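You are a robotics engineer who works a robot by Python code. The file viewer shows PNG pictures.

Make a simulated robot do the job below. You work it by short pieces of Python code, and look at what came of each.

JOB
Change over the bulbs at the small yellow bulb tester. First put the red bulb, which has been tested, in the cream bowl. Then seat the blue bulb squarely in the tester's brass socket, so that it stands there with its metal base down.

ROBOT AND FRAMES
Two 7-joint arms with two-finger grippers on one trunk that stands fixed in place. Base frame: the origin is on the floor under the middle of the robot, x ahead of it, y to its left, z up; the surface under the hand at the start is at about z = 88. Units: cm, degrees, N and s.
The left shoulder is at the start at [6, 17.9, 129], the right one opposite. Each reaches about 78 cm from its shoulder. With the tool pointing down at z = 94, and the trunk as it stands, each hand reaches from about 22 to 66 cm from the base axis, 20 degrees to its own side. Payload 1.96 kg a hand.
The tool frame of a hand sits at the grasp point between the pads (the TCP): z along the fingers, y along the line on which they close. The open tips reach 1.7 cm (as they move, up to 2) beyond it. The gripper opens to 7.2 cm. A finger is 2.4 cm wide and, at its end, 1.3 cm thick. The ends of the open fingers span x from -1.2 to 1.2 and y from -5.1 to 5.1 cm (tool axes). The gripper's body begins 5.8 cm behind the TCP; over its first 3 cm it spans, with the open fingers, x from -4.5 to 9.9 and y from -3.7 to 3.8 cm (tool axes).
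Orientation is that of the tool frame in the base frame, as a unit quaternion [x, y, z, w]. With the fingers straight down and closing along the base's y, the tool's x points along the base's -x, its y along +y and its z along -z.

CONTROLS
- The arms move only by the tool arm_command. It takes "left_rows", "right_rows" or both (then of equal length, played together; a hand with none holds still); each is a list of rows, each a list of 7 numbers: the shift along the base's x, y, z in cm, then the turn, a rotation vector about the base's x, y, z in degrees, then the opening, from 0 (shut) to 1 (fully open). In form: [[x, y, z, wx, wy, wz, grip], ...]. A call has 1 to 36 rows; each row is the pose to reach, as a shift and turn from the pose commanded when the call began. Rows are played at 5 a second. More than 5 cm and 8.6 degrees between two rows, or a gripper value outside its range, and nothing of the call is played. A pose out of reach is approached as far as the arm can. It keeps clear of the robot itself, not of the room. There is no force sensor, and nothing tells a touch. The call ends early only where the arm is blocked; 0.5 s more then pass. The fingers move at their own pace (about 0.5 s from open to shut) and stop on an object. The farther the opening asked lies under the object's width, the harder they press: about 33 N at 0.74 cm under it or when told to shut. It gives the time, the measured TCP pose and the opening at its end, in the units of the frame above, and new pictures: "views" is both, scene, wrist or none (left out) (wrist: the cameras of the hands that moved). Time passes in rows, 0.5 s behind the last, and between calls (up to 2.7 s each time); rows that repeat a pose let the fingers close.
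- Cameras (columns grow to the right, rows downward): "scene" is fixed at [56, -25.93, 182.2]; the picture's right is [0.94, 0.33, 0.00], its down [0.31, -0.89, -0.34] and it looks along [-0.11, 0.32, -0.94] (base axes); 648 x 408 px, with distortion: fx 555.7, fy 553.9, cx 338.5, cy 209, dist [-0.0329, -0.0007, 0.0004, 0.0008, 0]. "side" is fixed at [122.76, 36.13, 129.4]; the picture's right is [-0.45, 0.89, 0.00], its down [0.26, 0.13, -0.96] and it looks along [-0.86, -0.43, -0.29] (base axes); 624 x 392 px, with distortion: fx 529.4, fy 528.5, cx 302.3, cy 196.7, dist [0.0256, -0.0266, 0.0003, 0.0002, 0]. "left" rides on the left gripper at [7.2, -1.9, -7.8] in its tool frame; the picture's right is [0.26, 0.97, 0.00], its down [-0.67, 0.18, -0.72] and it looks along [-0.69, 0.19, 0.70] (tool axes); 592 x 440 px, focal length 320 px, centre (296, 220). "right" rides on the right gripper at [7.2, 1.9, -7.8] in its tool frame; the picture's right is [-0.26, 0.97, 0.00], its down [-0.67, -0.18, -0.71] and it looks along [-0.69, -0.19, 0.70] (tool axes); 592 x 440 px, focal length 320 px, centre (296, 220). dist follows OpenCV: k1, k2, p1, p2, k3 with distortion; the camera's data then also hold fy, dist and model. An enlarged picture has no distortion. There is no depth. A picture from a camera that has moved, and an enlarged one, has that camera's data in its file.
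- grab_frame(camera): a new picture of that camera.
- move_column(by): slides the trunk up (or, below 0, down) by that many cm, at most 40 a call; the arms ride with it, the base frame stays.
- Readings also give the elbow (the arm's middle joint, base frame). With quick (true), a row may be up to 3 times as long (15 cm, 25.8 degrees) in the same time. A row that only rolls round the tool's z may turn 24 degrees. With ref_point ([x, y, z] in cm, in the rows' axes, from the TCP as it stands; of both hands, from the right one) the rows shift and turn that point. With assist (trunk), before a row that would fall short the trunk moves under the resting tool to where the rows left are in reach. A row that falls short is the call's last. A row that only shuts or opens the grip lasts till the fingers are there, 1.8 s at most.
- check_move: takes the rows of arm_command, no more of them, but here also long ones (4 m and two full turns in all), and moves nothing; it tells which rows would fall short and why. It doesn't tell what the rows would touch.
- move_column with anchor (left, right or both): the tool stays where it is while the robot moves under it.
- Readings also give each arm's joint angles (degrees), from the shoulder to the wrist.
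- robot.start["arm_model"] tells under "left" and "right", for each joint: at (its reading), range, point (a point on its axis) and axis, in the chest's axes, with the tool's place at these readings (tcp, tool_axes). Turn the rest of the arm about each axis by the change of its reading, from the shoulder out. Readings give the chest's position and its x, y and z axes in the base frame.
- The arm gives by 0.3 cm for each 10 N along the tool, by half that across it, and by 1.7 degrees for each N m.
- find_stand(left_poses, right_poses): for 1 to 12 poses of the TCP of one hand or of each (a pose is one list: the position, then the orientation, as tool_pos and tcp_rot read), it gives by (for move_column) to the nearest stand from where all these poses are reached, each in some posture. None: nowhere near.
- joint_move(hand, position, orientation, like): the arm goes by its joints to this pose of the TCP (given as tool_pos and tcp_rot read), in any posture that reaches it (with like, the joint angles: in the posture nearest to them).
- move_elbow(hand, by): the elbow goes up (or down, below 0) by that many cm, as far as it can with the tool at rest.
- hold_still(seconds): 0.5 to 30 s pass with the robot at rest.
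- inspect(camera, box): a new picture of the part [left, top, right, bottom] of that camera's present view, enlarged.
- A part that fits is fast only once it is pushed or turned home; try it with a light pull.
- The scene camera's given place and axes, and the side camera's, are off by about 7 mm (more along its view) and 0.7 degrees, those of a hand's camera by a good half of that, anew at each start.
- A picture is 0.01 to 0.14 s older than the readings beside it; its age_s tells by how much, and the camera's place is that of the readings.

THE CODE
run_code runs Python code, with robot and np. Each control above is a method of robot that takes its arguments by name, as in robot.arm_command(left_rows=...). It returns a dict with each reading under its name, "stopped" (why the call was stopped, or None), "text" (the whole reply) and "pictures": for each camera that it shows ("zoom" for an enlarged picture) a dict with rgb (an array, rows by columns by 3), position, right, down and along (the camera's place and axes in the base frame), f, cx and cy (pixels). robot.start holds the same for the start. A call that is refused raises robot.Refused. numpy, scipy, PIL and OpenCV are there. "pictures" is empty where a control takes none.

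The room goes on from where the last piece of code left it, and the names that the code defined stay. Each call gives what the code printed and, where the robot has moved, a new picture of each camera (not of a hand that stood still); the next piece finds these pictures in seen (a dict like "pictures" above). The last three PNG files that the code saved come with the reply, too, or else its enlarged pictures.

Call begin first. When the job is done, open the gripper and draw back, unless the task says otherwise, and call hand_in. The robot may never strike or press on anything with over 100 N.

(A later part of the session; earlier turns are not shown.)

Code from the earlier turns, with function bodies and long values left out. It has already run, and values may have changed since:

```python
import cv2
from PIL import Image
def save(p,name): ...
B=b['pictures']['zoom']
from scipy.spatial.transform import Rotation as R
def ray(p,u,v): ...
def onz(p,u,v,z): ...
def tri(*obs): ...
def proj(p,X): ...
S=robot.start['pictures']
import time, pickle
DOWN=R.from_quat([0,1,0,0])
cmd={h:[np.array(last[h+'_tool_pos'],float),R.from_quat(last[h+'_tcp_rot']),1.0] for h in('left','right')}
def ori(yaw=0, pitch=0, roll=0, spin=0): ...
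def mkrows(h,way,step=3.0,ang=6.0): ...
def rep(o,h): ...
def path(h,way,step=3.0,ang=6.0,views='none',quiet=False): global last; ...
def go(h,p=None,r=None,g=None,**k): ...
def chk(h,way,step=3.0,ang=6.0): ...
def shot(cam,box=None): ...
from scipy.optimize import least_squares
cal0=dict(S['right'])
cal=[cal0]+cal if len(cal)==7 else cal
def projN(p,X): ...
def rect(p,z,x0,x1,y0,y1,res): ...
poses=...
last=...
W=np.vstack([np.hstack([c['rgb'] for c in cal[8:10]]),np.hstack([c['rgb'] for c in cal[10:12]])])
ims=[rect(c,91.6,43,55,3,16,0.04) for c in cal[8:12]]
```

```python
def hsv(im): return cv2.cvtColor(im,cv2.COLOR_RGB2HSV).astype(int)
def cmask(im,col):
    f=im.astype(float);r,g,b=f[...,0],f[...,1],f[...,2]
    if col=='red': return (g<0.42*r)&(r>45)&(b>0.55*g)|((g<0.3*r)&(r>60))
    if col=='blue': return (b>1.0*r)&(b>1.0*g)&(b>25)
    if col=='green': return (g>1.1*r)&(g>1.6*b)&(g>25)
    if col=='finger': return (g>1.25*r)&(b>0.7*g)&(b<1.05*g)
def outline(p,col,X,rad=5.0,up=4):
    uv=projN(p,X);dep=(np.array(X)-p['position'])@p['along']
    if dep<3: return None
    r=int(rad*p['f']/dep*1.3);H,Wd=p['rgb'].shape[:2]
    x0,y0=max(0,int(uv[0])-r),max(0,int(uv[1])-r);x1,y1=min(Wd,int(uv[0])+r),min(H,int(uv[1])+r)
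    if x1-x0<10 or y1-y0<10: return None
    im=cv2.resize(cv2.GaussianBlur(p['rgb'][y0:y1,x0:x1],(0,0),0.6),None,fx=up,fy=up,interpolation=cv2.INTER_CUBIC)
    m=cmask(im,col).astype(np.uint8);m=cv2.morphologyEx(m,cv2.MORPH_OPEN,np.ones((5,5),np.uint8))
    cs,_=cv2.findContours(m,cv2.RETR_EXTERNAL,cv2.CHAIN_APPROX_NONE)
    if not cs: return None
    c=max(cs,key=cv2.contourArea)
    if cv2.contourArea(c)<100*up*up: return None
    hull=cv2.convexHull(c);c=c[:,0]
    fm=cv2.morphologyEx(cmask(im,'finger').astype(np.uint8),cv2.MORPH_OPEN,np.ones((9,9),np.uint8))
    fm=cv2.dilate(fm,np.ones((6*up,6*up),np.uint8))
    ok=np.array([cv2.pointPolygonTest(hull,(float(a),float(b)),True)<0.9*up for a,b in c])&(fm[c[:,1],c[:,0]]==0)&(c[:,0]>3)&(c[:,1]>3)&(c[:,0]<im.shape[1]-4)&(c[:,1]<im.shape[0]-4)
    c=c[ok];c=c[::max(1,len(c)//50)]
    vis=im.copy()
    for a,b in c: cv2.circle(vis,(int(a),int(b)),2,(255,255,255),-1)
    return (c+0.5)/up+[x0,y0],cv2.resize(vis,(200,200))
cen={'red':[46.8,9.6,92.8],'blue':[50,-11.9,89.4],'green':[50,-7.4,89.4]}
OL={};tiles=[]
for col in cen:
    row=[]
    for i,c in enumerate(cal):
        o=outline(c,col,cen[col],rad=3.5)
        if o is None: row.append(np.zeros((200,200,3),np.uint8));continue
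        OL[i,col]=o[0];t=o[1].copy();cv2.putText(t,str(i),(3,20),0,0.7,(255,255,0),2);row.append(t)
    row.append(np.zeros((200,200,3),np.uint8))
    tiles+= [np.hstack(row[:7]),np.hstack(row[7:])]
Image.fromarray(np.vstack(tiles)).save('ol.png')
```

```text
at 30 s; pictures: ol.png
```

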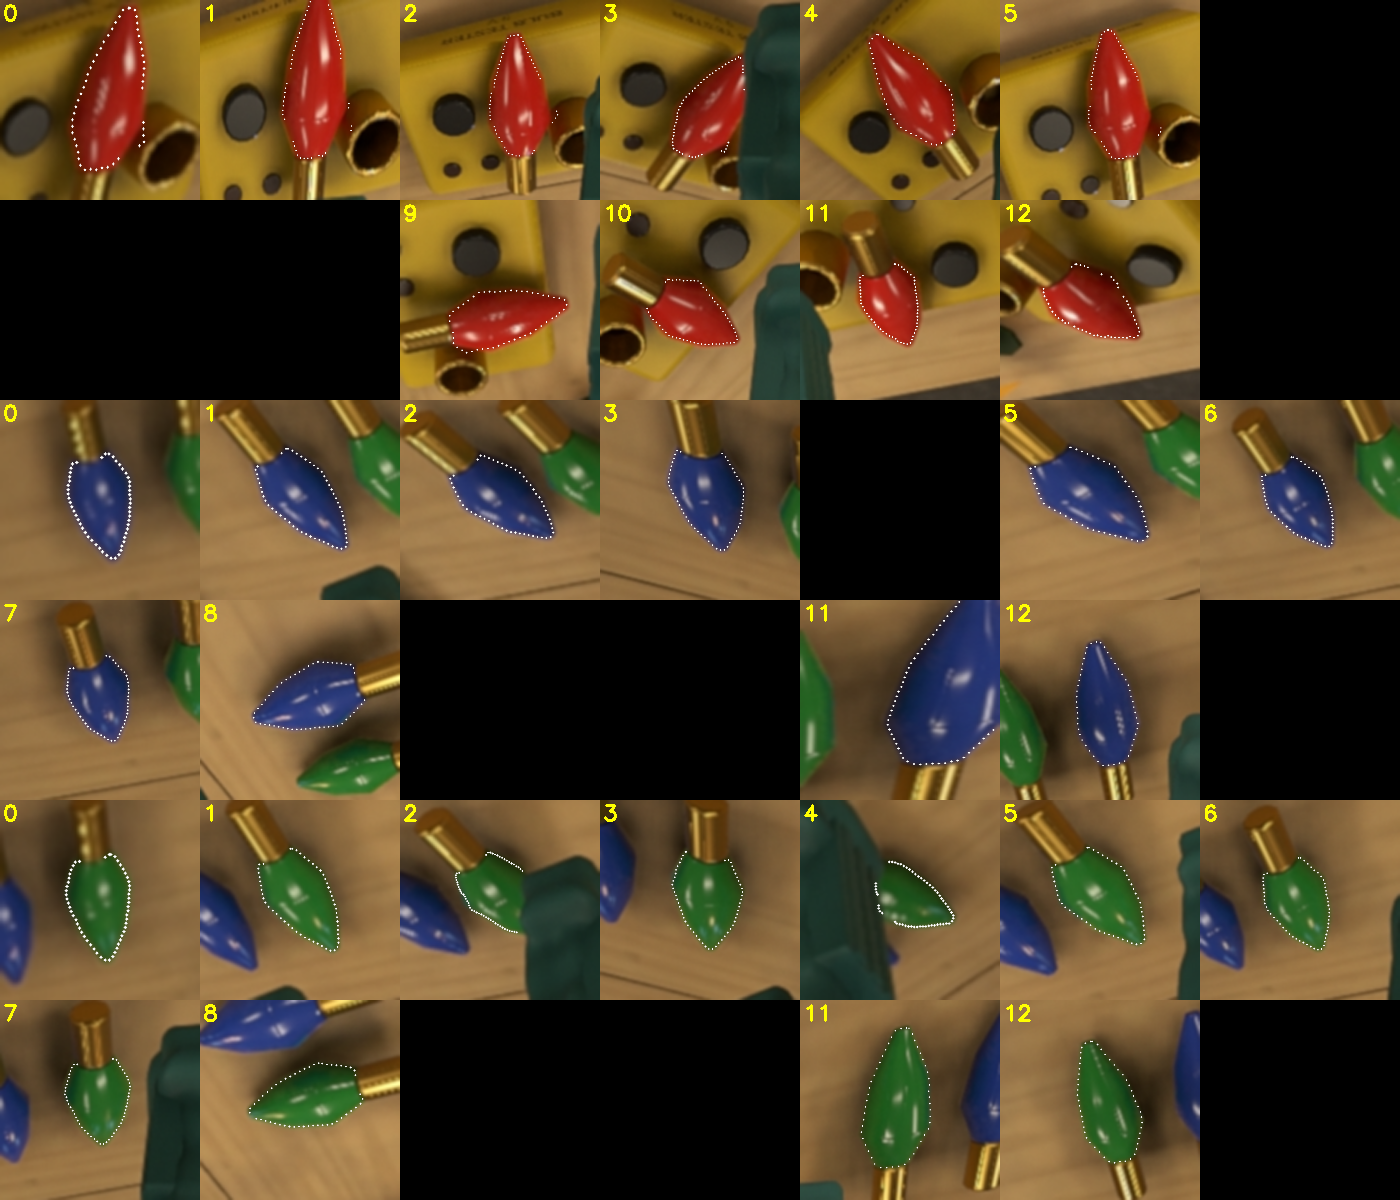

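```python
OL.pop((4,'green'),None)
def blob(p,X,rad):
    res=0.02
    im=rect(p,X[2],X[0]-rad,X[0]+rad,X[1]-rad,X[1]+rad,res).astype(float)
    r,g,b=im[...,0],im[...,1],im[...,2]
    yel=(r+g)/2-b
    m=((yel<0.5*np.percentile(yel,85)+0.5*np.percentile(yel,10))&(r>5)).astype(np.uint8)
    n,lab,st,ce=cv2.connectedComponentsWithStats(m)
    k=lab[lab.shape[0]//2,lab.shape[1]//2]
    if k==0: return None
    x,y,w,h,ar=st[k]
    if x==0 or y==0 or x+w==m.shape[1] or y+h==m.shape[0]: return None
    P=np.array([X[0]+rad-ce[k][1]*res,X[1]+rad-ce[k][0]*res,X[2]])
    return projN(p,P)+0.5,ar*res*res
pts0={'led1':[51.15,8.2,91.6],'led2':[51.15,6.05,91.6],'btn':[47.55,7.0,91.9]}
PT={}
for i,c in enumerate(cal):
    for k,X in pts0.items():
        if i in (6,7,8) and k!='led2': continue
        if k=='led1' and i in (4,): continue
        try: o=blob(c,X,1.0 if k!='btn' else 1.9)
        except Exception as e: o=None
        if o is not None: PT[i,k]=o[0];print(i,k,o[0],round(o[1],2),end=' | ')
print()
NOM_t=np.mean([c['tr'].inv().apply(c['position']-c['tp']) for c in cal],0)
def camR(c): return R.from_matrix(np.stack([c['right'],c['down'],c['along']],1))
NOM_R=R.concatenate([c['tr'].inv()*camR(c) for c in cal]).mean()
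print(NOM_t,NOM_R.as_matrix())
def fixcam(c,he,nz=np.zeros(6)):
    # average the camera's reported pose and that from the tool reading, then apply the mount correction
    r1=camR(c)*NOM_R.inv();t1=c['position']-r1.apply(NOM_t)
    r=R.concatenate([r1,c['tr']]).mean();t=(t1+c['tp'])/2
    r=R.from_rotvec(np.radians(nz[3:]))*r;t=t+nz[:3]
    M=(r*NOM_R*R.from_rotvec(np.radians(he[3:6]))).as_matrix()
    q=dict(c);q.update(position=t+r.apply(NOM_t+he[:3]),right=M[:,0],down=M[:,1],along=M[:,2],tp2=t,tr2=r);return q
TH=np.linspace(0,2*np.pi,24,endpoint=False)
def axis(az,el): az,el=np.radians([az,el]);return np.array([np.cos(el)*np.cos(az),np.cos(el)*np.sin(az),np.sin(el)])
def rings(c,a,prof):
    u=np.cross(a,[0.31,0.83,0.46]);u/=np.linalg.norm(u);v=np.cross(a,u)
    circ=np.outer(np.cos(TH),u)+np.outer(np.sin(TH),v)
    return np.vstack([c+s*a+r*circ for s,r in prof])
def sdist(uv,pts):
    idx=cv2.convexHull(uv.astype(np.float32),returnPoints=False)[:,0];h=uv[idx]
    e=np.roll(h,-1,0)-h;n=np.stack([e[:,1],-e[:,0]],1);n/=np.linalg.norm(n,axis=1)[:,None]+1e-9
    if ((h.mean(0)-h[0])@n[0])>0: n=-n
    return (pts@n.T-(h*n).sum(1)).max(1)
def unpack(x):
    he=x[:6];pr=x[6:13];prof=[(pr[0],pr[1]),(0,pr[2]),(pr[3],pr[4]),(pr[5],pr[6])]
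    B={k:x[13+5*j:18+5*j] for j,k in enumerate(cen)};P={k:x[28+3*j:31+3*j] for j,k in enumerate(pts0)}
    return he,prof,B,P,x[37:].reshape(-1,6)
def resid(x):
    he,prof,B,P,nz=unpack(x);cs=[fixcam(c,he,n) for c,n in zip(cal,nz)];out=[]
    G={k:rings(b[:3],axis(b[3],b[4]),prof) for k,b in B.items()}
    for (i,k),pts in OL.items(): out.append(sdist(projN(cs[i],G[k]),pts)/1.0)
    for (i,k),uv in PT.items(): out.append((projN(cs[i],P[k])-uv)/0.4)
    out.append((nz/[.05,.05,.05,.1,.1,.1]).ravel());out.append(he/[.4,.4,.4,.5,.5,.5])
    return np.concatenate(out)
x0=np.r_[np.zeros(6),-1.6,.85,1.5,1.6,1.3,4.2,.3, 47.8,9.6,92.9,180,-9, 48.9,-11.9,89.5,0,-9, 48.9,-7.4,89.5,0,-9,np.ravel(list(pts0.values())),np.zeros(6*len(cal))]
t=time.time();sol=least_squares(resid,x0,loss='soft_l1',max_nfev=25,diff_step=None)
HE,PROF,BB,PP,NZ=unpack(sol.x)
print(time.time()-t,'rms',np.sqrt(np.mean(sol.fun**2)),np.median(abs(sol.fun)));print('HE',HE);print(np.array(PROF));print(BB);print(PP);print(NZ)
```

```text
0 led1 [489.65  78.55] 0.98 | 0 led2 [468.96  83.79] 0.9 | 1 led1 [385.66 112.71] 1.2 | 1 led2 [354.68 121.02] 0.88 | 2 led2 [301.74 196.84] 0.94 | 3 led2 [306.28 202.66] 0.95 | 4 led2 [335.52 180.61] 0.93 | 4 btn [315.8  144.82] 5.17 | 5 led2 [286.74 196.6 ] 0.89 | 6 led2 [580.93 125.12] 0.9 | 8 led2 [347.03 293.79] 1.03 | 9 led2 [274.71 158.44] 0.98 | 10 led1 [319.43  97.26] 1.08 | 10 led2 [339.76  64.12] 0.92 | 11 led1 [262.17 131.27] 1.07 | 11 led2 [293.89 122.25] 0.92 | 12 led1 [ 77.03 192.55] 1.19 | 12 led2 [103.21 185.27] 1.1 | 
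[ 7.17  1.97 -7.82] [[-0.26 -0.67 -0.69]
 [ 0.97 -0.18 -0.19]
 [-0.   -0.72  0.7 ]]
30.72087526321411 rms 0.9860942724901592 0.35005530144442787
HE [ 0.4  -0.17 -0.28  0.27  0.25 -0.2 ]
[[-1.62  0.73]
 [ 0.    1.41]
 [ 1.93  1.08]
 [ 3.87  0.25]]
{'red': array([ 47.74,  10.19,  92.76, 174.48,  -9.18]), 'blue': array([ 49.  , -12.02,  89.36,  -0.51, -10.14]), 'green': array([49.01, -7.54, 89.32,  0.31, -9.46])}
{'led1': array([51.11,  8.33, 91.39]), 'led2': array([51.17,  6.03, 91.42]), 'btn': array([48.  ,  6.85, 90.53])}
[[-0.01 -0.02  0.02 -0.06  0.    0.03]
 [ 0.01  0.03  0.04 -0.   -0.02 -0.01]
 [-0.02 -0.01  0.02  0.02  0.   -0.01]
 [-0.02 -0.02 -0.04 -0.04  0.01  0.05]
 [ 0.11  0.05  0.07  0.02 -0.06 -0.01]
 [-0.   -0.02 -0.08 -0.01  0.04 -0.03]
 [-0.06 -0.01 -0.01 -0.01  0.04  0.01]
 [ 0.07  0.02  0.04  0.01 -0.07 -0.  ]
 [ 0.04  0.06 -0.05 -0.   -0.   -0.  ]
 [-0.06 -0.05 -0.03 -0.05  0.03  0.03]
 [ 0.05 -0.02  0.03 -0.01 -0.02  0.04]
 [-0.    0.01  0.03  0.02  0.04 -0.01]
 [-0.05  0.01 -0.1  -0.02  0.   -0.09]]
at 30 s; pictures: none, as the robot has not moved
```

```python
CS=[fixcam(c,HE,n) for c,n in zip(cal,NZ)]
_cm=cmask
def cmask(im,col):
    if col=='btn':
        f=im.astype(float);r,g,b=f[...,0],f[...,1],f[...,2]
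        return (b>0.45*r)&(g>0.7*r)&(g<1.2*r)
    return _cm(im,col)
OB={};tiles=[]
for i in (0,1,2,3,4,5,9,10,11,12):
    o=outline(CS[i],'btn',[47.55,7.0,91.8],rad=1.3)
    if o: OB[i]=o[0];tiles.append(o[1])
def rb(x): 
    G=rings(np.array([x[0],x[1],0]),np.array([0,0,1.]),[(x[2],x[4]),(x[3],x[4])])
    return np.concatenate([sdist(projN(CS[i],G),p) for i,p in OB.items()])
s=least_squares(rb,[47.5,7,91.3,92.2,1.05],loss='soft_l1');BTN=s.x;print('button',BTN,np.median(abs(s.fun)))
def overlay(p,curves,X,rad,size=340):
    uv=projN(p,X);dep=(np.array(X)-p['position'])@p['along'];r=rad*p['f']/dep;k=size/(2*r)
    M=np.array([[k,0,-(uv[0]-r)*k+0.5*k-0.5],[0,k,-(uv[1]-r)*k+0.5*k-0.5]])
    im=cv2.warpAffine(p['rgb'],M,(size,size),flags=cv2.INTER_CUBIC)
    for cv_,col in curves:
        q=(projN(p,cv_)-(uv-r))*k-0.5
        for a,b in q: cv2.circle(im,(int(round(a*16)),int(round(b*16))),14,col,-1,cv2.LINE_AA,4)
    return im
Z=np.array([0,0,1.])
SOCK=np.array([49.5,12.75,93.7])
b=BB['red']
def curves_t(): return [(rings(b[:3],axis(*b[3:]),PROF+[(-3.8,.8)]),(255,255,255)),(rings(np.r_[BTN[:2],0],Z,[(BTN[3],BTN[4])]),(0,255,255)),(rings(SOCK,Z,[(0,1.27),(0,1.0)]),(0,255,0))]
ims=[overlay(CS[i],curves_t(),[48.3,10,92.8],5.2,460) for i in (1,4,5,9,10,11)]
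Image.fromarray(np.vstack([np.hstack(ims[:3]),np.hstack(ims[3:])])).save('ov.png')
Image.fromarray(np.hstack(tiles[:7])).save('ol.png')
```

```text
button [47.47  7.07 91.74 91.96  0.96] 0.3424733343528601
at 30 s; pictures: ov.png, ol.png
```

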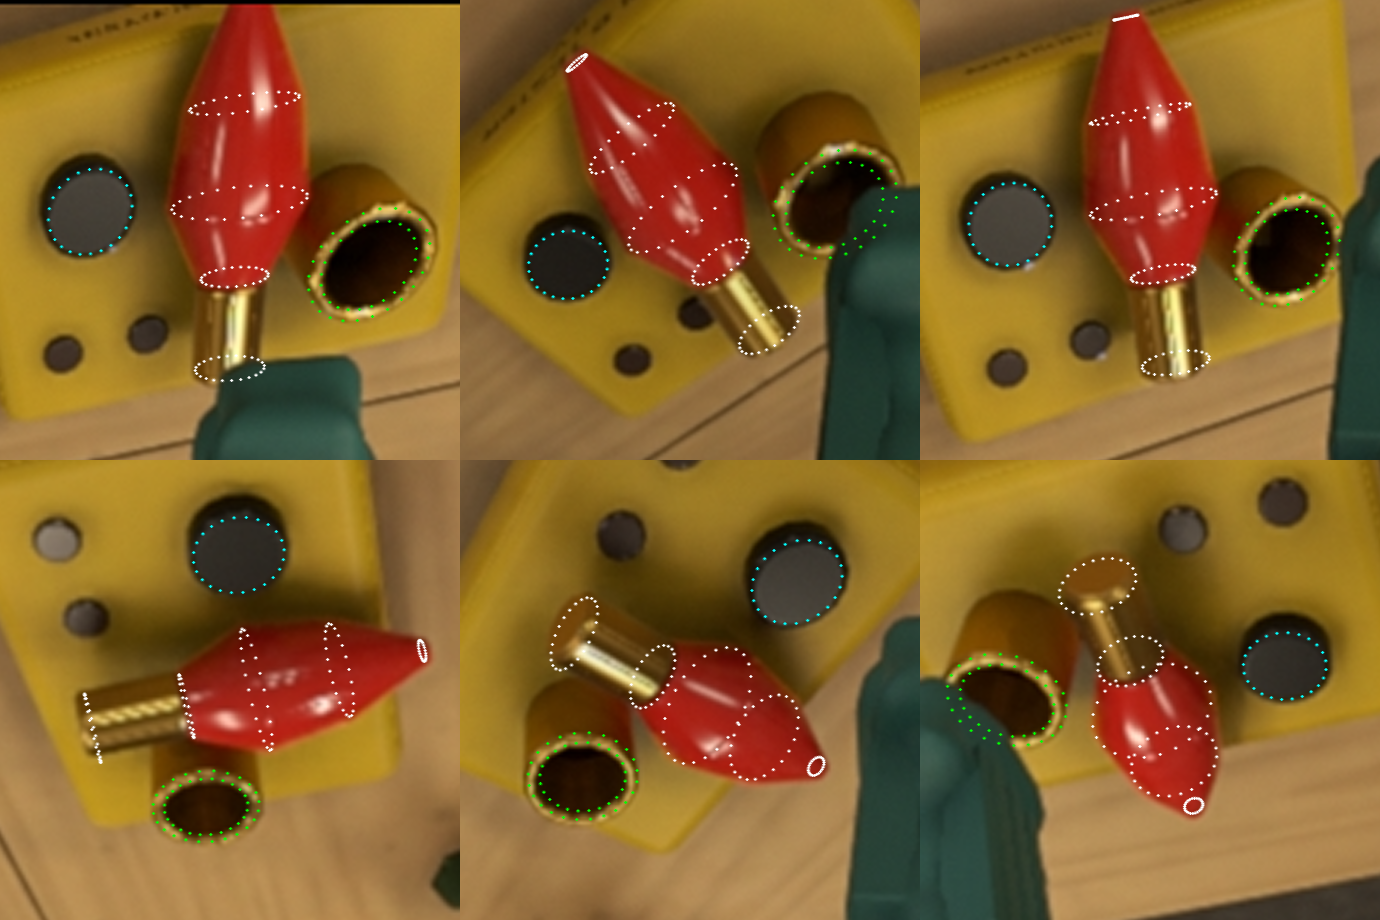

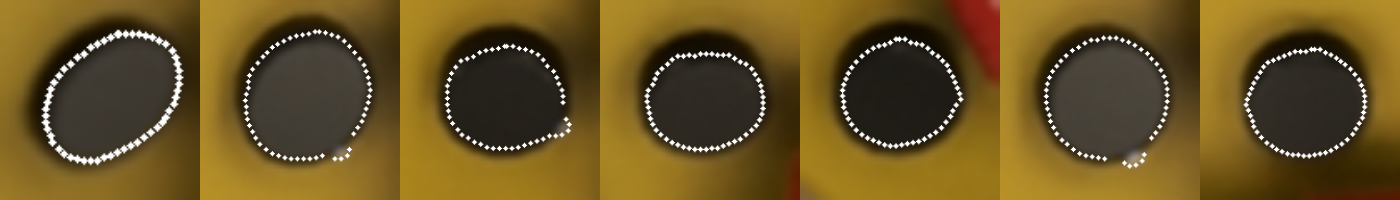

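```python
go('right',[48,0,104],ori(yaw=90),1,quiet=True)
go('right',[46.6,10.3,100],ori(yaw=-5.5),0.53)
last=robot.hold_still(seconds=0.5);rep(last,'right')
uv=projN(S['side'],[46.6,10.3,101])
a1=shot('side',[uv[0]-45,uv[1]-32,uv[0]+45,uv[1]+32])
a2=shot('left')
a3=shot('right',[200,100,420,270])
```

```text
right t 37.7 pos [ 46.48  10.24 100.04] err [-0.12 -0.06  0.04] rerr [ 0.13  0.22 -0.23] w 3.75 J [-47.9, 62.1, -19.7, 76.8, 25.0, 45.4, 26.0] stopped None
right t 38.2 pos [ 46.49  10.25 100.05] err [-0.11 -0.05  0.05] rerr [ 0.24  0.22 -0.23] w 3.81 J [-47.8, 62.1, -19.6, 76.8, 25.0, 45.4, 25.9] stopped None
at 38 s; pictures: scene, right, side, 053_zoom.png, 055_zoom.png
```

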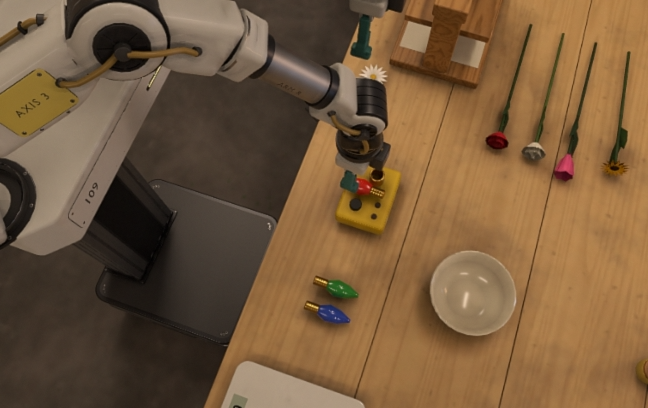

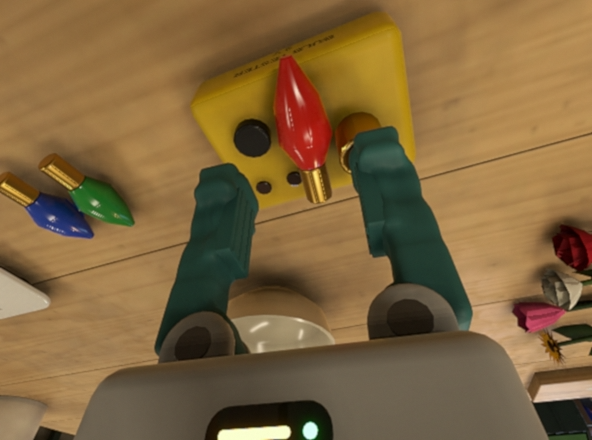

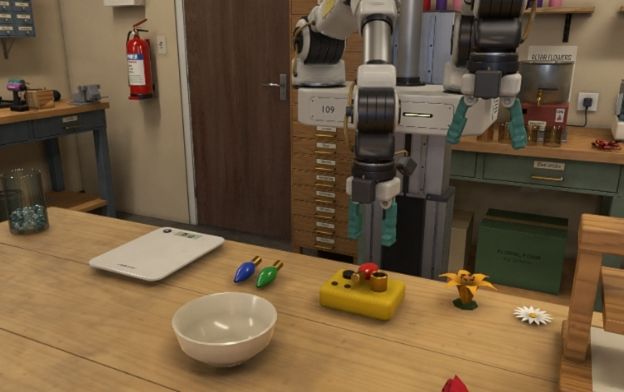

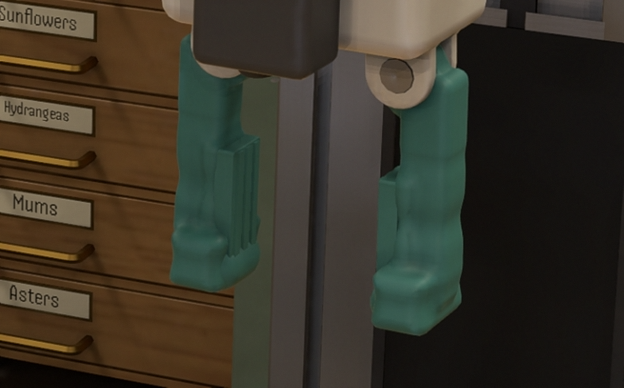

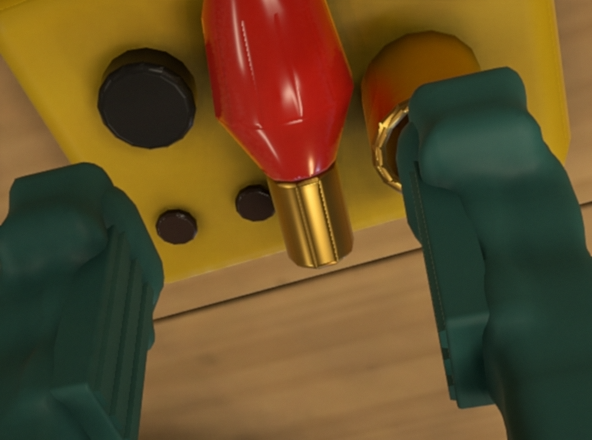

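```python
go('right',[48,6,102],ori(yaw=22,pitch=19),0.53)
last=robot.hold_still(seconds=0.5)
uv=projN(S['side'],[48,6,103])
box=[uv[0]-45,uv[1]-32,uv[0]+45,uv[1]+32]
f1=shot('side',box);f1['tool']=(np.array(last['right_tool_pos']),R.from_quat(last['right_tcp_rot']))
go('right',g=0.38);last=robot.hold_still(seconds=0.6);rep(last,'right')
f2=shot('side',box);f2['tool']=(np.array(last['right_tool_pos']),R.from_quat(last['right_tcp_rot']))
# calibrate side camera offset locally from known parts
for nm,X,px in [('sock',[49.5,12.72,93.75],(387,133)),('led1',[51.11,8.33,91.45],(242,186)),('led2',[51.17,6.03,91.45],(184,174)),('btn',[47.47,7.07,92.0],(249,124))]:
    d=(np.array(px)-projN(B,X))/B['f']*85;print(nm,d)
def toolplane(p,tp,tr,off=(0,0),x=0,res=0.015):
    ys=np.arange(-5,5,res);zs=np.arange(-5,3,res);Zz,Y=np.meshgrid(zs,ys,indexing='ij')
    P=tp+tr.apply(np.stack([np.full_like(Y,x),Y,Zz],-1).reshape(-1,3))
    uv=(projN(p,P)+np.array(off)*p['f']/85-0.5).reshape(*Y.shape,2).astype(np.float32)
    im=cv2.remap(p['rgb'],uv[...,0],uv[...,1],cv2.INTER_CUBIC)
    for k in range(-5,5):
        j=int((k+5)/res);im[::4,j]=255
        if j<im.shape[0]: im[j,::4]=255
        cv2.putText(im,str(k),(j+2,12),0,0.4,(255,255,0));cv2.putText(im,str(k),(2,j-2),0,0.4,(255,255,0))
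    return im
off=(np.array((387,133))-projN(B,[49.5,12.72,93.75]))/B['f']*85
Image.fromarray(np.hstack([toolplane(f,*f['tool'],off) for f in (f1,f2)])).save('fp.png')
```

```text
right t 39.8 pos [ 47.76   5.93 102.07] err [-0.24 -0.07  0.07] rerr [ 0.21 -0.19  0.  ] w 3.81 J [-39.6, 48.1, -10.6, 100.5, 17.9, 13.4, -4.9] stopped None
right t 41.0 pos [ 47.81   5.94 102.05] err [-0.19 -0.06  0.05] rerr [ 0.09  0.04 -0.25] w 2.67 J [-39.6, 48.2, -10.7, 100.3, 17.9, 13.7, -4.8] stopped None
right t 41.6 pos [ 47.81   5.94 102.06] err [-0.19 -0.06  0.06] rerr [ 0.09  0.04 -0.25] w 2.73 J [-39.6, 48.2, -10.7, 100.3, 17.9, 13.7, -4.8] stopped None
sock [ 0.16 -0.15]
led1 [-0.07 -0.19]
led2 [ 0.05 -0.17]
btn [-0.02 -0.21]
at 42 s; pictures: scene, right, side, fp.png
```

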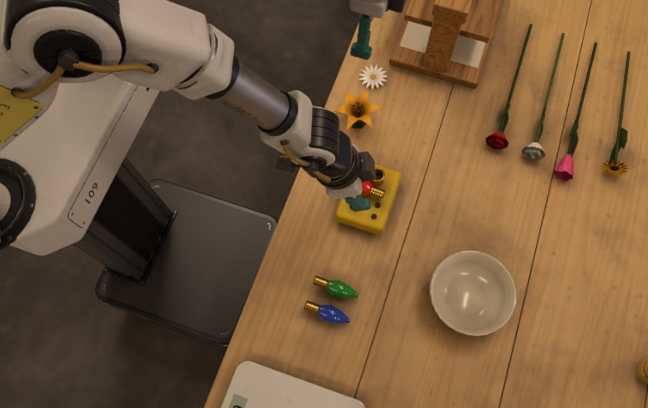

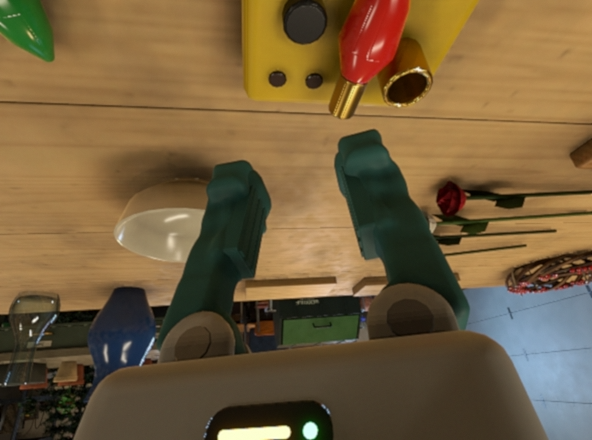

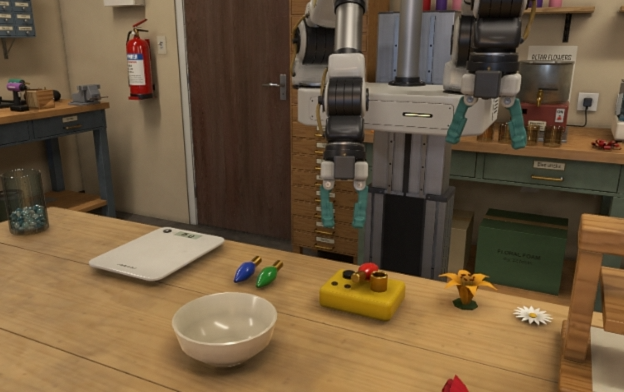

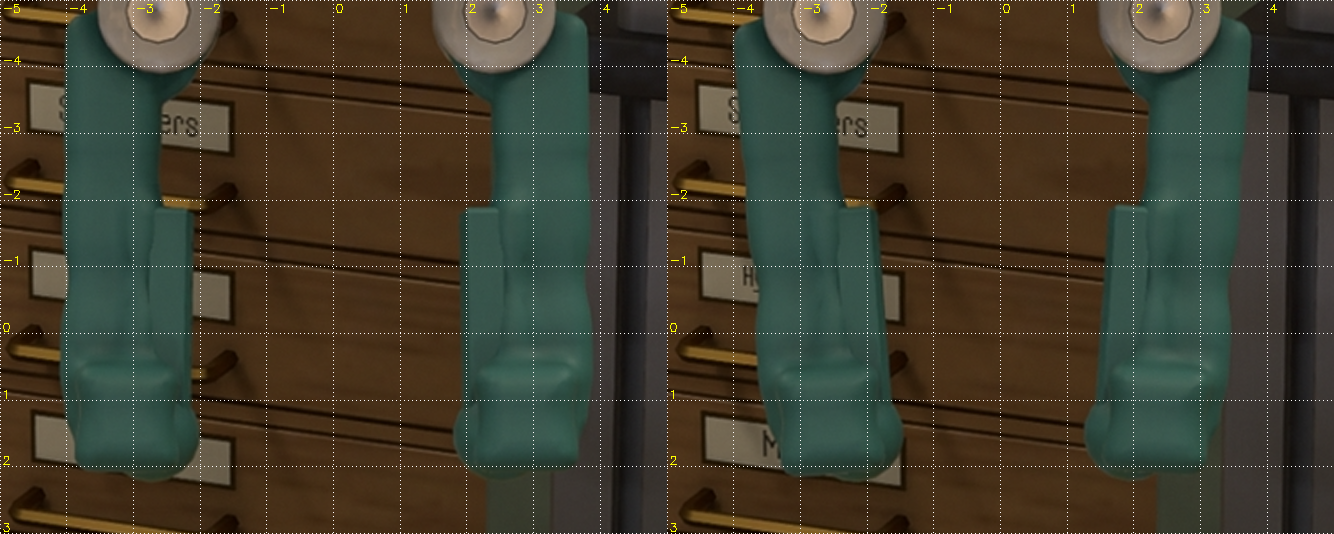

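```python
go('right',[48,4,103],ori(yaw=22,pitch=19,spin=-60),0.8)
last=robot.hold_still(seconds=0.5)
uv=projN(S['side'],[48,4,104])
box=[uv[0]-45,uv[1]-32,uv[0]+45,uv[1]+32]
f3=shot('side',box)
go('right',None,ori(yaw=22,pitch=19,spin=-90),0.5)
last=robot.hold_still(seconds=0.5)
f4=shot('side',box);tp,tr=np.array(last['right_tool_pos']),R.from_quat(last['right_tcp_rot'])
Image.fromarray(f3['rgb']).save('f3.png')
Image.fromarray(toolplane(f4,tp,tr*R.from_euler('z',90,degrees=True),(0.03,-0.18),x=-2.5)).save('fp.png')
```

```text
right t 44.2 pos [ 47.79   3.93 103.08] err [-0.21 -0.07  0.08] rerr [ 0.01  0.15 -0.13] w 5.73 J [-28.4, 44.6, 0.0, 103.6, -9.6, 13.0, -44.5] stopped None
right t 46.2 pos [ 47.75   3.94 103.07] err [-0.25 -0.06  0.07] rerr [0.06 0.26 0.1 ] w 3.55 J [-23.7, 44.8, 5.5, 103.6, -22.8, 13.9, -63.8] stopped None
at 47 s; pictures: scene, right, side, f3.png, fp.png
```

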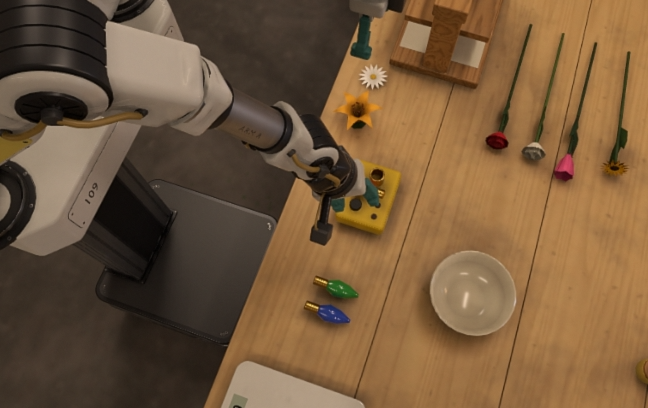

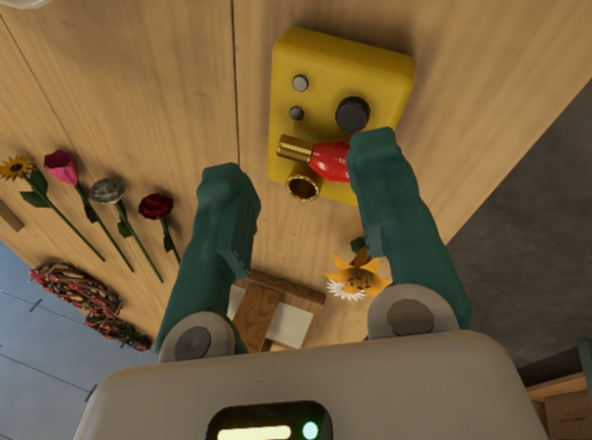

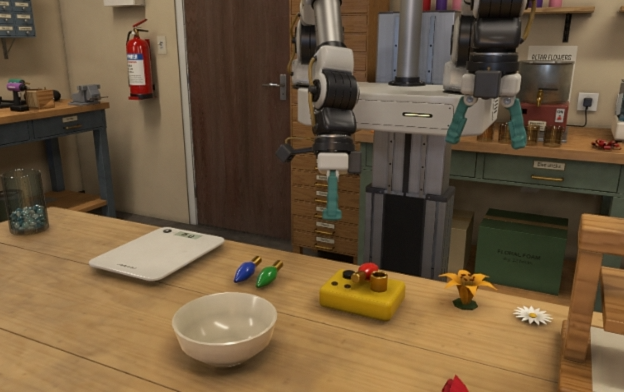

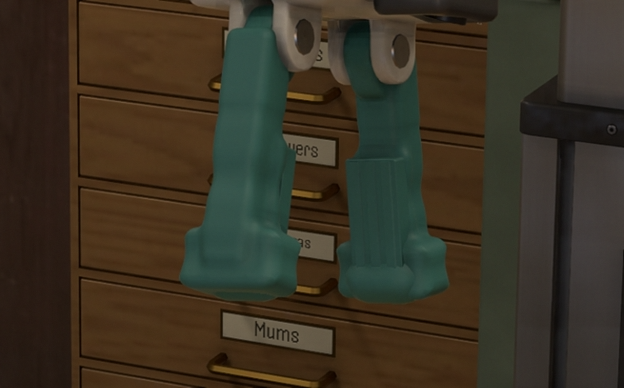

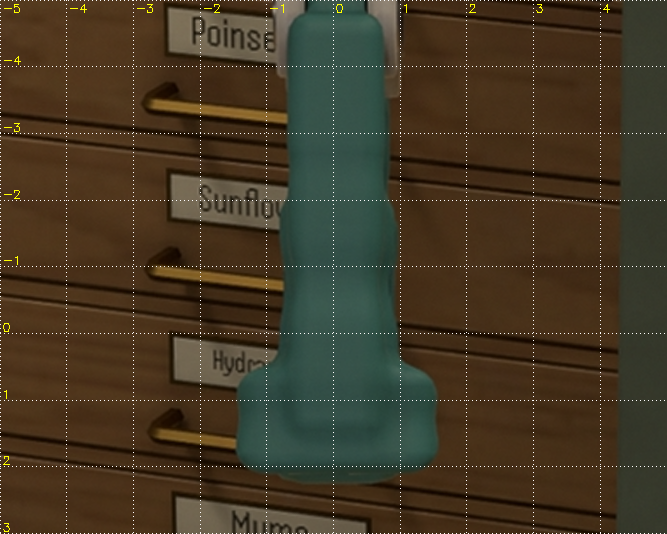

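```python
cmd['right'][0]=cmd['right'][0]+np.array([-0.13,-0.06,0.05])   # re-base my record of the commanded pose on the mean reading
b=BB['red'];aR=axis(*b[3:])
rR=ori(yaw=-5.5,pitch=4,roll=-8)
cR=b[:3]+1.45*aR; cR[2]=92.62
gR=cR-rR.apply([0,0,1.35]);print(cR,gR,rR.apply([0,0,1]),rR.apply([0,1,0]))
go('right',[46.3,10.5,101],ori(yaw=-5.5),0.52,quiet=True)
go('right',gR+[0,0,3],rR,0.52,step=1.5)
last=robot.hold_still(seconds=0.5);rep(last,'right')
def sidez(X,w=45):
    uv=projN(S['side'],X);return shot('side',[uv[0]-w,uv[1]-w*.62,uv[0]+w,uv[1]+w*.62])
def scenez(X,w=50):
    uv=projN(S['scene'],X);return shot('scene',[uv[0]-w,uv[1]-w*.62,uv[0]+w,uv[1]+w*.62])
s1=sidez([47,10.3,94.3]);s2=shot('left',[0,0,200,148]);s3=shot('right',[180,90,440,283])
```

```text
[46.31 10.33 92.62] [46.24 10.52 93.95] [ 0.06 -0.14 -0.99] [ 0.09  0.99 -0.14]
right t 52.3 pos [46.21 10.52 96.86] err [-0.03 -0.   -0.09] rerr [ 0.05  0.26 -0.2 ] w 3.66 J [-53.1, 69.9, -23.5, 70.6, 19.4, 46.5, 35.2] stopped None
right t 52.8 pos [46.19 10.5  96.91] err [-0.05 -0.02 -0.04] rerr [ 0.17  0.26 -0.2 ] w 3.66 J [-53.1, 69.8, -23.5, 70.8, 19.4, 46.4, 35.2] stopped None
at 53 s; pictures: scene, right, side, 074_zoom.png, 075_zoom.png, 076_zoom.png
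```

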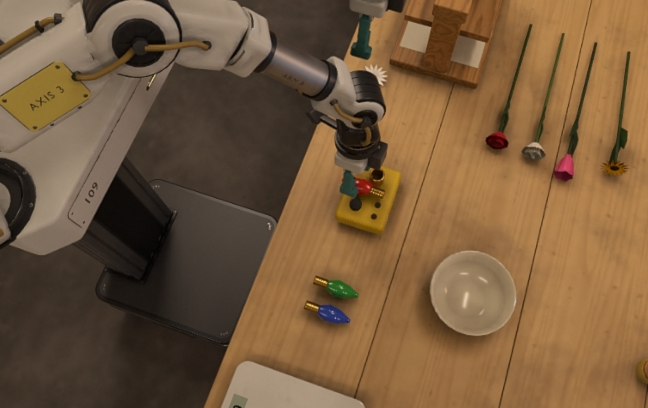

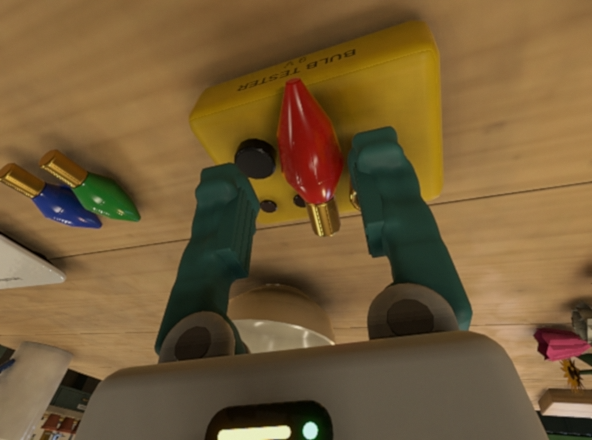

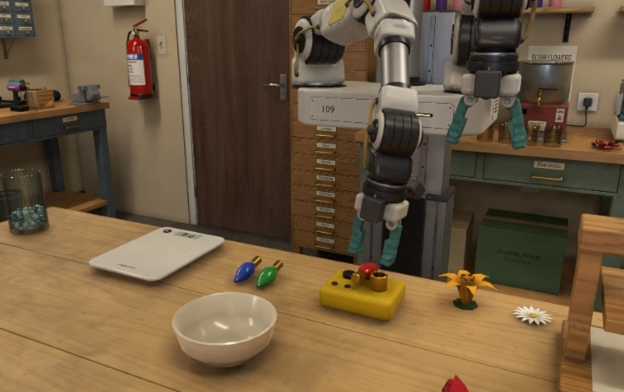

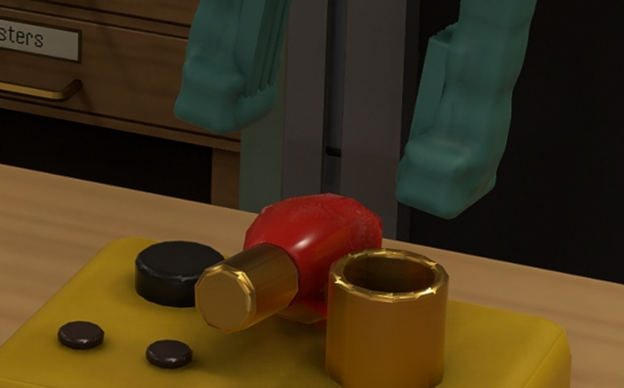

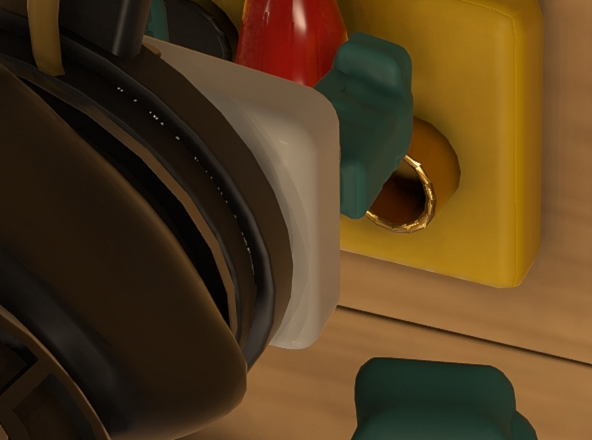

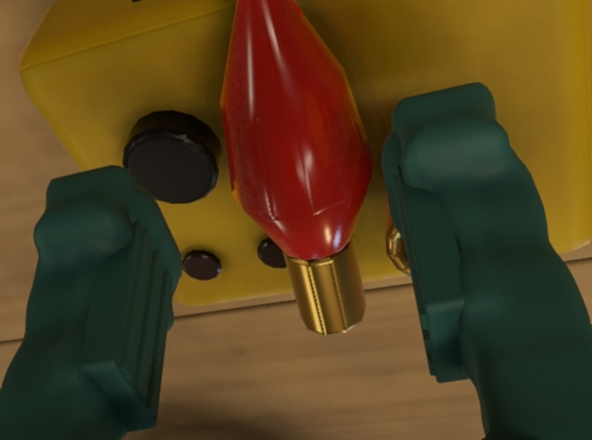

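```python
go('left',[38,29,118],DOWN,1)
go('right',gR+[0,0,0.7],rR,0.52,step=0.6)
last=robot.hold_still(seconds=0.5);rep(last,'right')
s1=sidez([47,10.3,93.3]);s2=scenez([47,10,93]);s3=shot('right',[180,90,440,283])
```

```text
left t 54.6 pos [ 37.89  28.92 118.12] err [-0.11 -0.08  0.12] rerr [-0.11  0.11  0.11] w 7.21 J [16.5, 9.4, -2.8, 122.0, 0.6, 48.6, -19.7] stopped None
right t 56.0 pos [46.17 10.49 94.54] err [-0.07 -0.03 -0.11] rerr [ 0.17  0.26 -0.2 ] w 3.66 J [-52.4, 73.4, -22.7, 68.4, 19.7, 45.0, 35.7] stopped None
right t 56.5 pos [46.2  10.5  94.51] err [-0.04 -0.02 -0.14] rerr [ 0.17  0.26 -0.2 ] w 3.66 J [-52.4, 73.5, -22.7, 68.2, 19.7, 45.1, 35.7] stopped None
at 57 s; pictures: scene, right, left, side, 081_zoom.png, 082_zoom.png, 083_zoom.png
```

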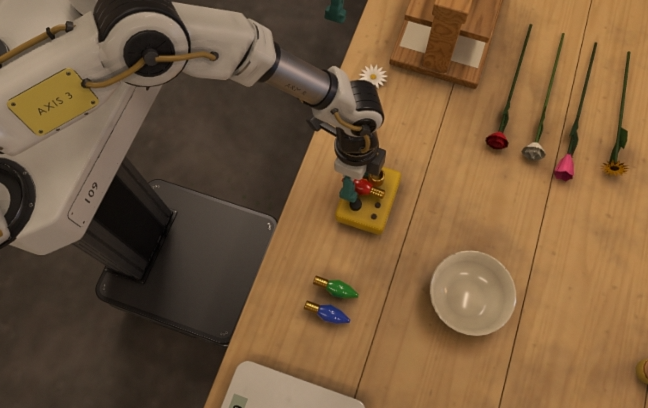

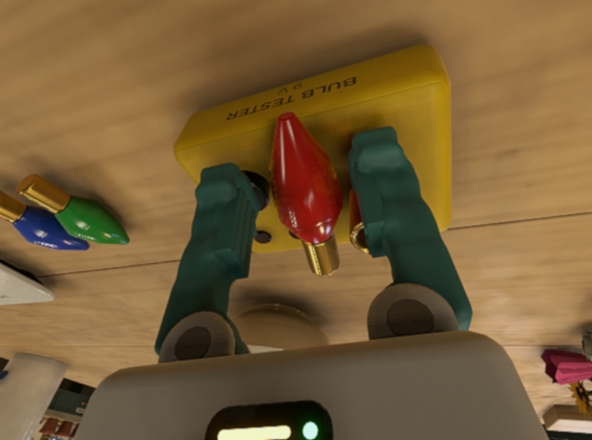

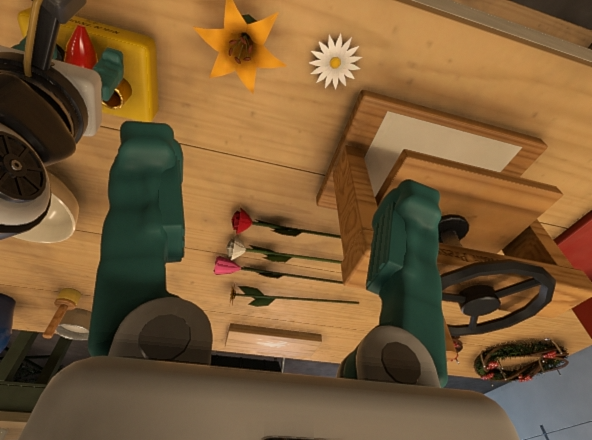

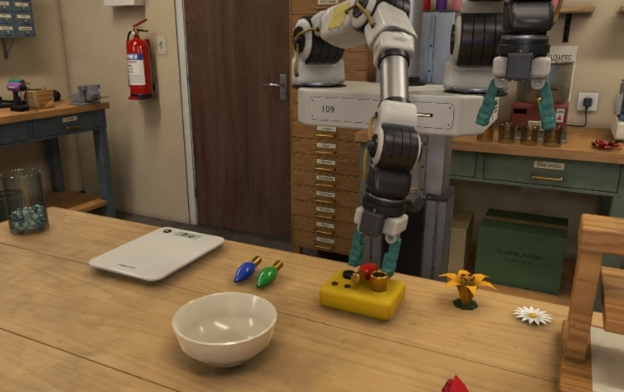

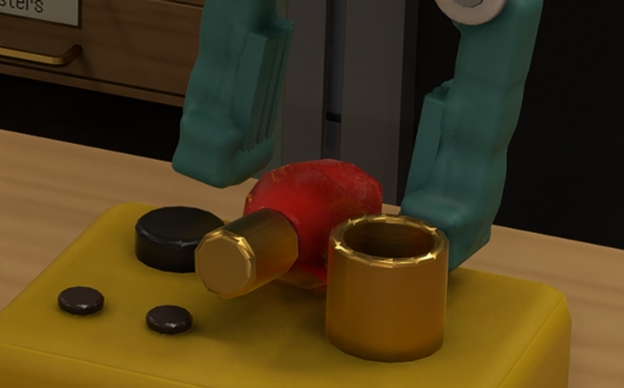

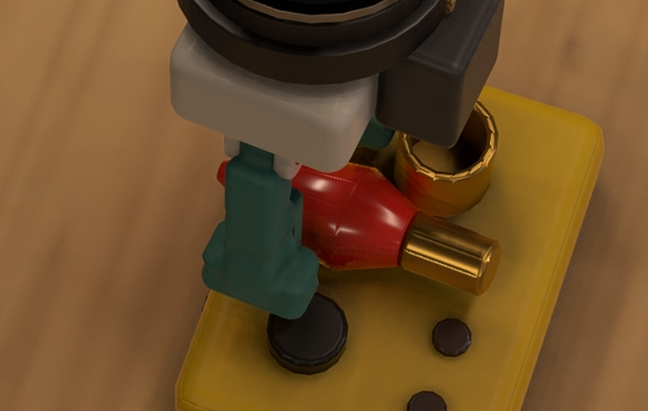

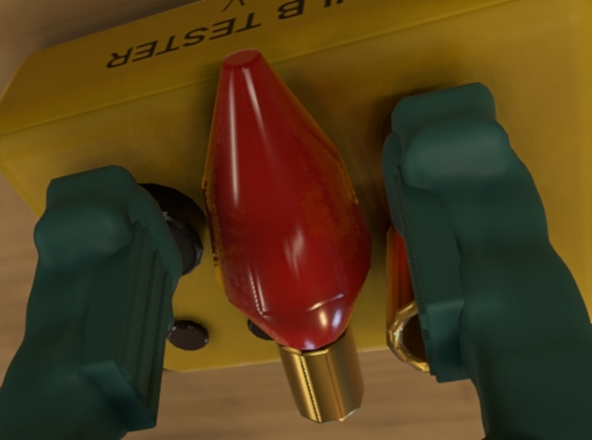

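```python
go('right',gR+[0.03,0.06,0.1],rR,0.52,step=0.3)
last=robot.hold_still(seconds=0.5);rep(last,'right')
s1=sidez([47,10.3,93.3])
path('right',[(None,None,g) for g in (0.47,0.42,0.37,0.32,0.28,0.28,0.28,0.28)])
last=robot.hold_still(seconds=0.5);rep(last,'right')
s2=sidez([47,10.3,93.3]);s3=shot('right',[180,90,440,283])
```

```text
right t 57.6 pos [46.16 10.58 94.12] err [-0.11 -0.    0.07] rerr [ 0.17  0.26 -0.2 ] w 3.66 J [-52.2, 74.5, -22.6, 67.4, 19.7, 44.9, 35.9] stopped None
right t 58.1 pos [46.16 10.59 94.13] err [-0.11  0.01  0.08] rerr [ 0.17  0.26 -0.2 ] w 3.66 J [-52.2, 74.5, -22.6, 67.4, 19.7, 44.9, 35.9] stopped None
right t 60.1 pos [46.36 10.6  94.03] err [ 0.09  0.02 -0.02] rerr [-0.07  0.03 -0.3 ] w 2.71 J [-52.3, 74.6, -22.7, 67.2, 19.7, 44.9, 36.0] stopped None
right t 60.6 pos [46.36 10.6  94.03] err [ 0.09  0.02 -0.02] rerr [-0.07  0.04 -0.19] w 2.71 J [-52.3, 74.6, -22.7, 67.2, 19.7, 44.9, 36.0] stopped None
at 61 s; pictures: scene, right, side, 087_zoom.png, 090_zoom.png, 091_zoom.png
```

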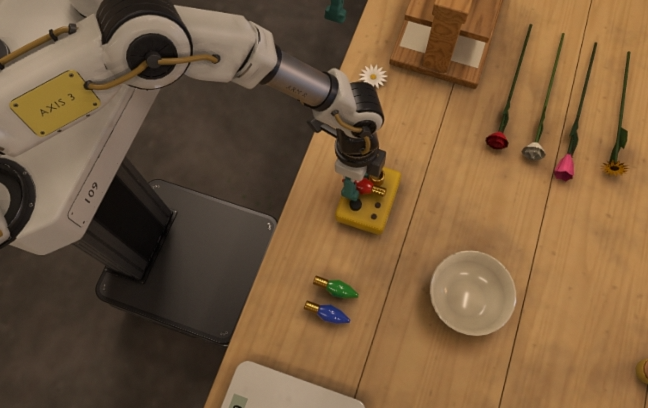

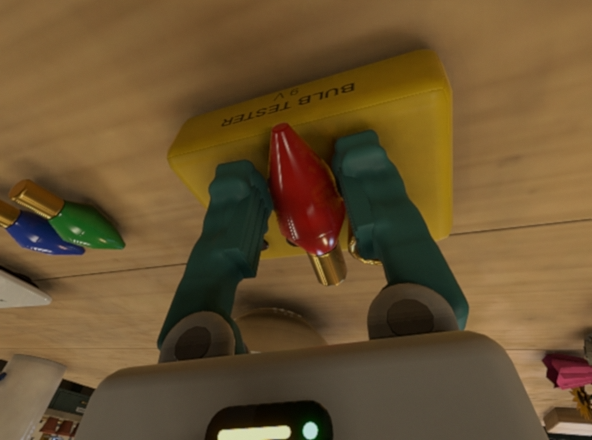

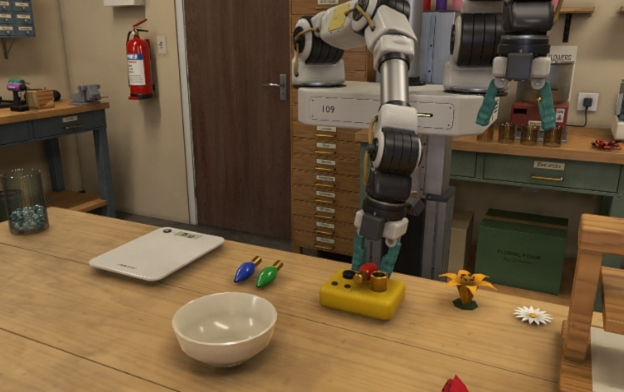

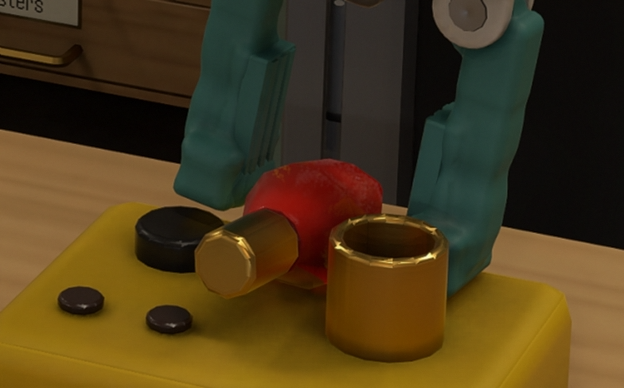

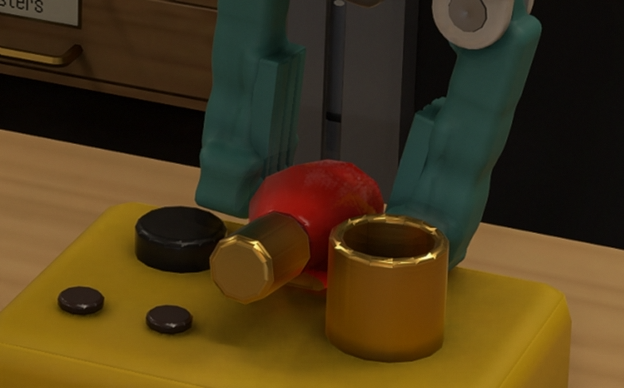

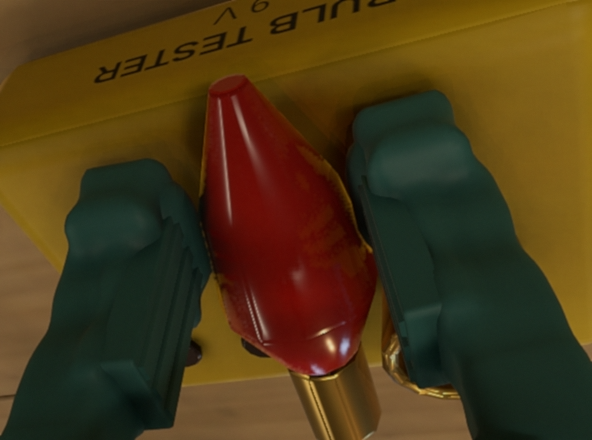

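```python
go('right',gR+[0,-0.05,1.2],step=0.3)
s1=sidez([47,10.3,94]);
go('right',gR+[0,-0.2,4],step=0.6)
last=robot.hold_still(seconds=0.5);rep(last,'right')
s2=sidez([47,10.3,95]);s3=shot('right',[180,90,440,310])
```

```text
right t 61.9 pos [46.18 10.5  95.24] err [-0.06  0.03  0.09] rerr [-0.07  0.04 -0.19] w 2.71 J [-52.6, 72.6, -22.8, 69.0, 19.4, 45.1, 35.8] stopped None
right t 63.4 pos [46.21 10.24 98.11] err [-0.03 -0.08  0.16] rerr [-0.07  0.04 -0.19] w 2.71 J [-53.2, 67.9, -23.4, 72.5, 18.7, 46.4, 35.2] stopped None
right t 63.9 pos [46.19 10.24 98.1 ] err [-0.05 -0.08  0.15] rerr [-0.07  0.04 -0.19] w 2.71 J [-53.2, 67.9, -23.4, 72.5, 18.7, 46.4, 35.2] stopped None
at 64 s; pictures: scene, right, side, 094_zoom.png, 097_zoom.png, 098_zoom.png
```

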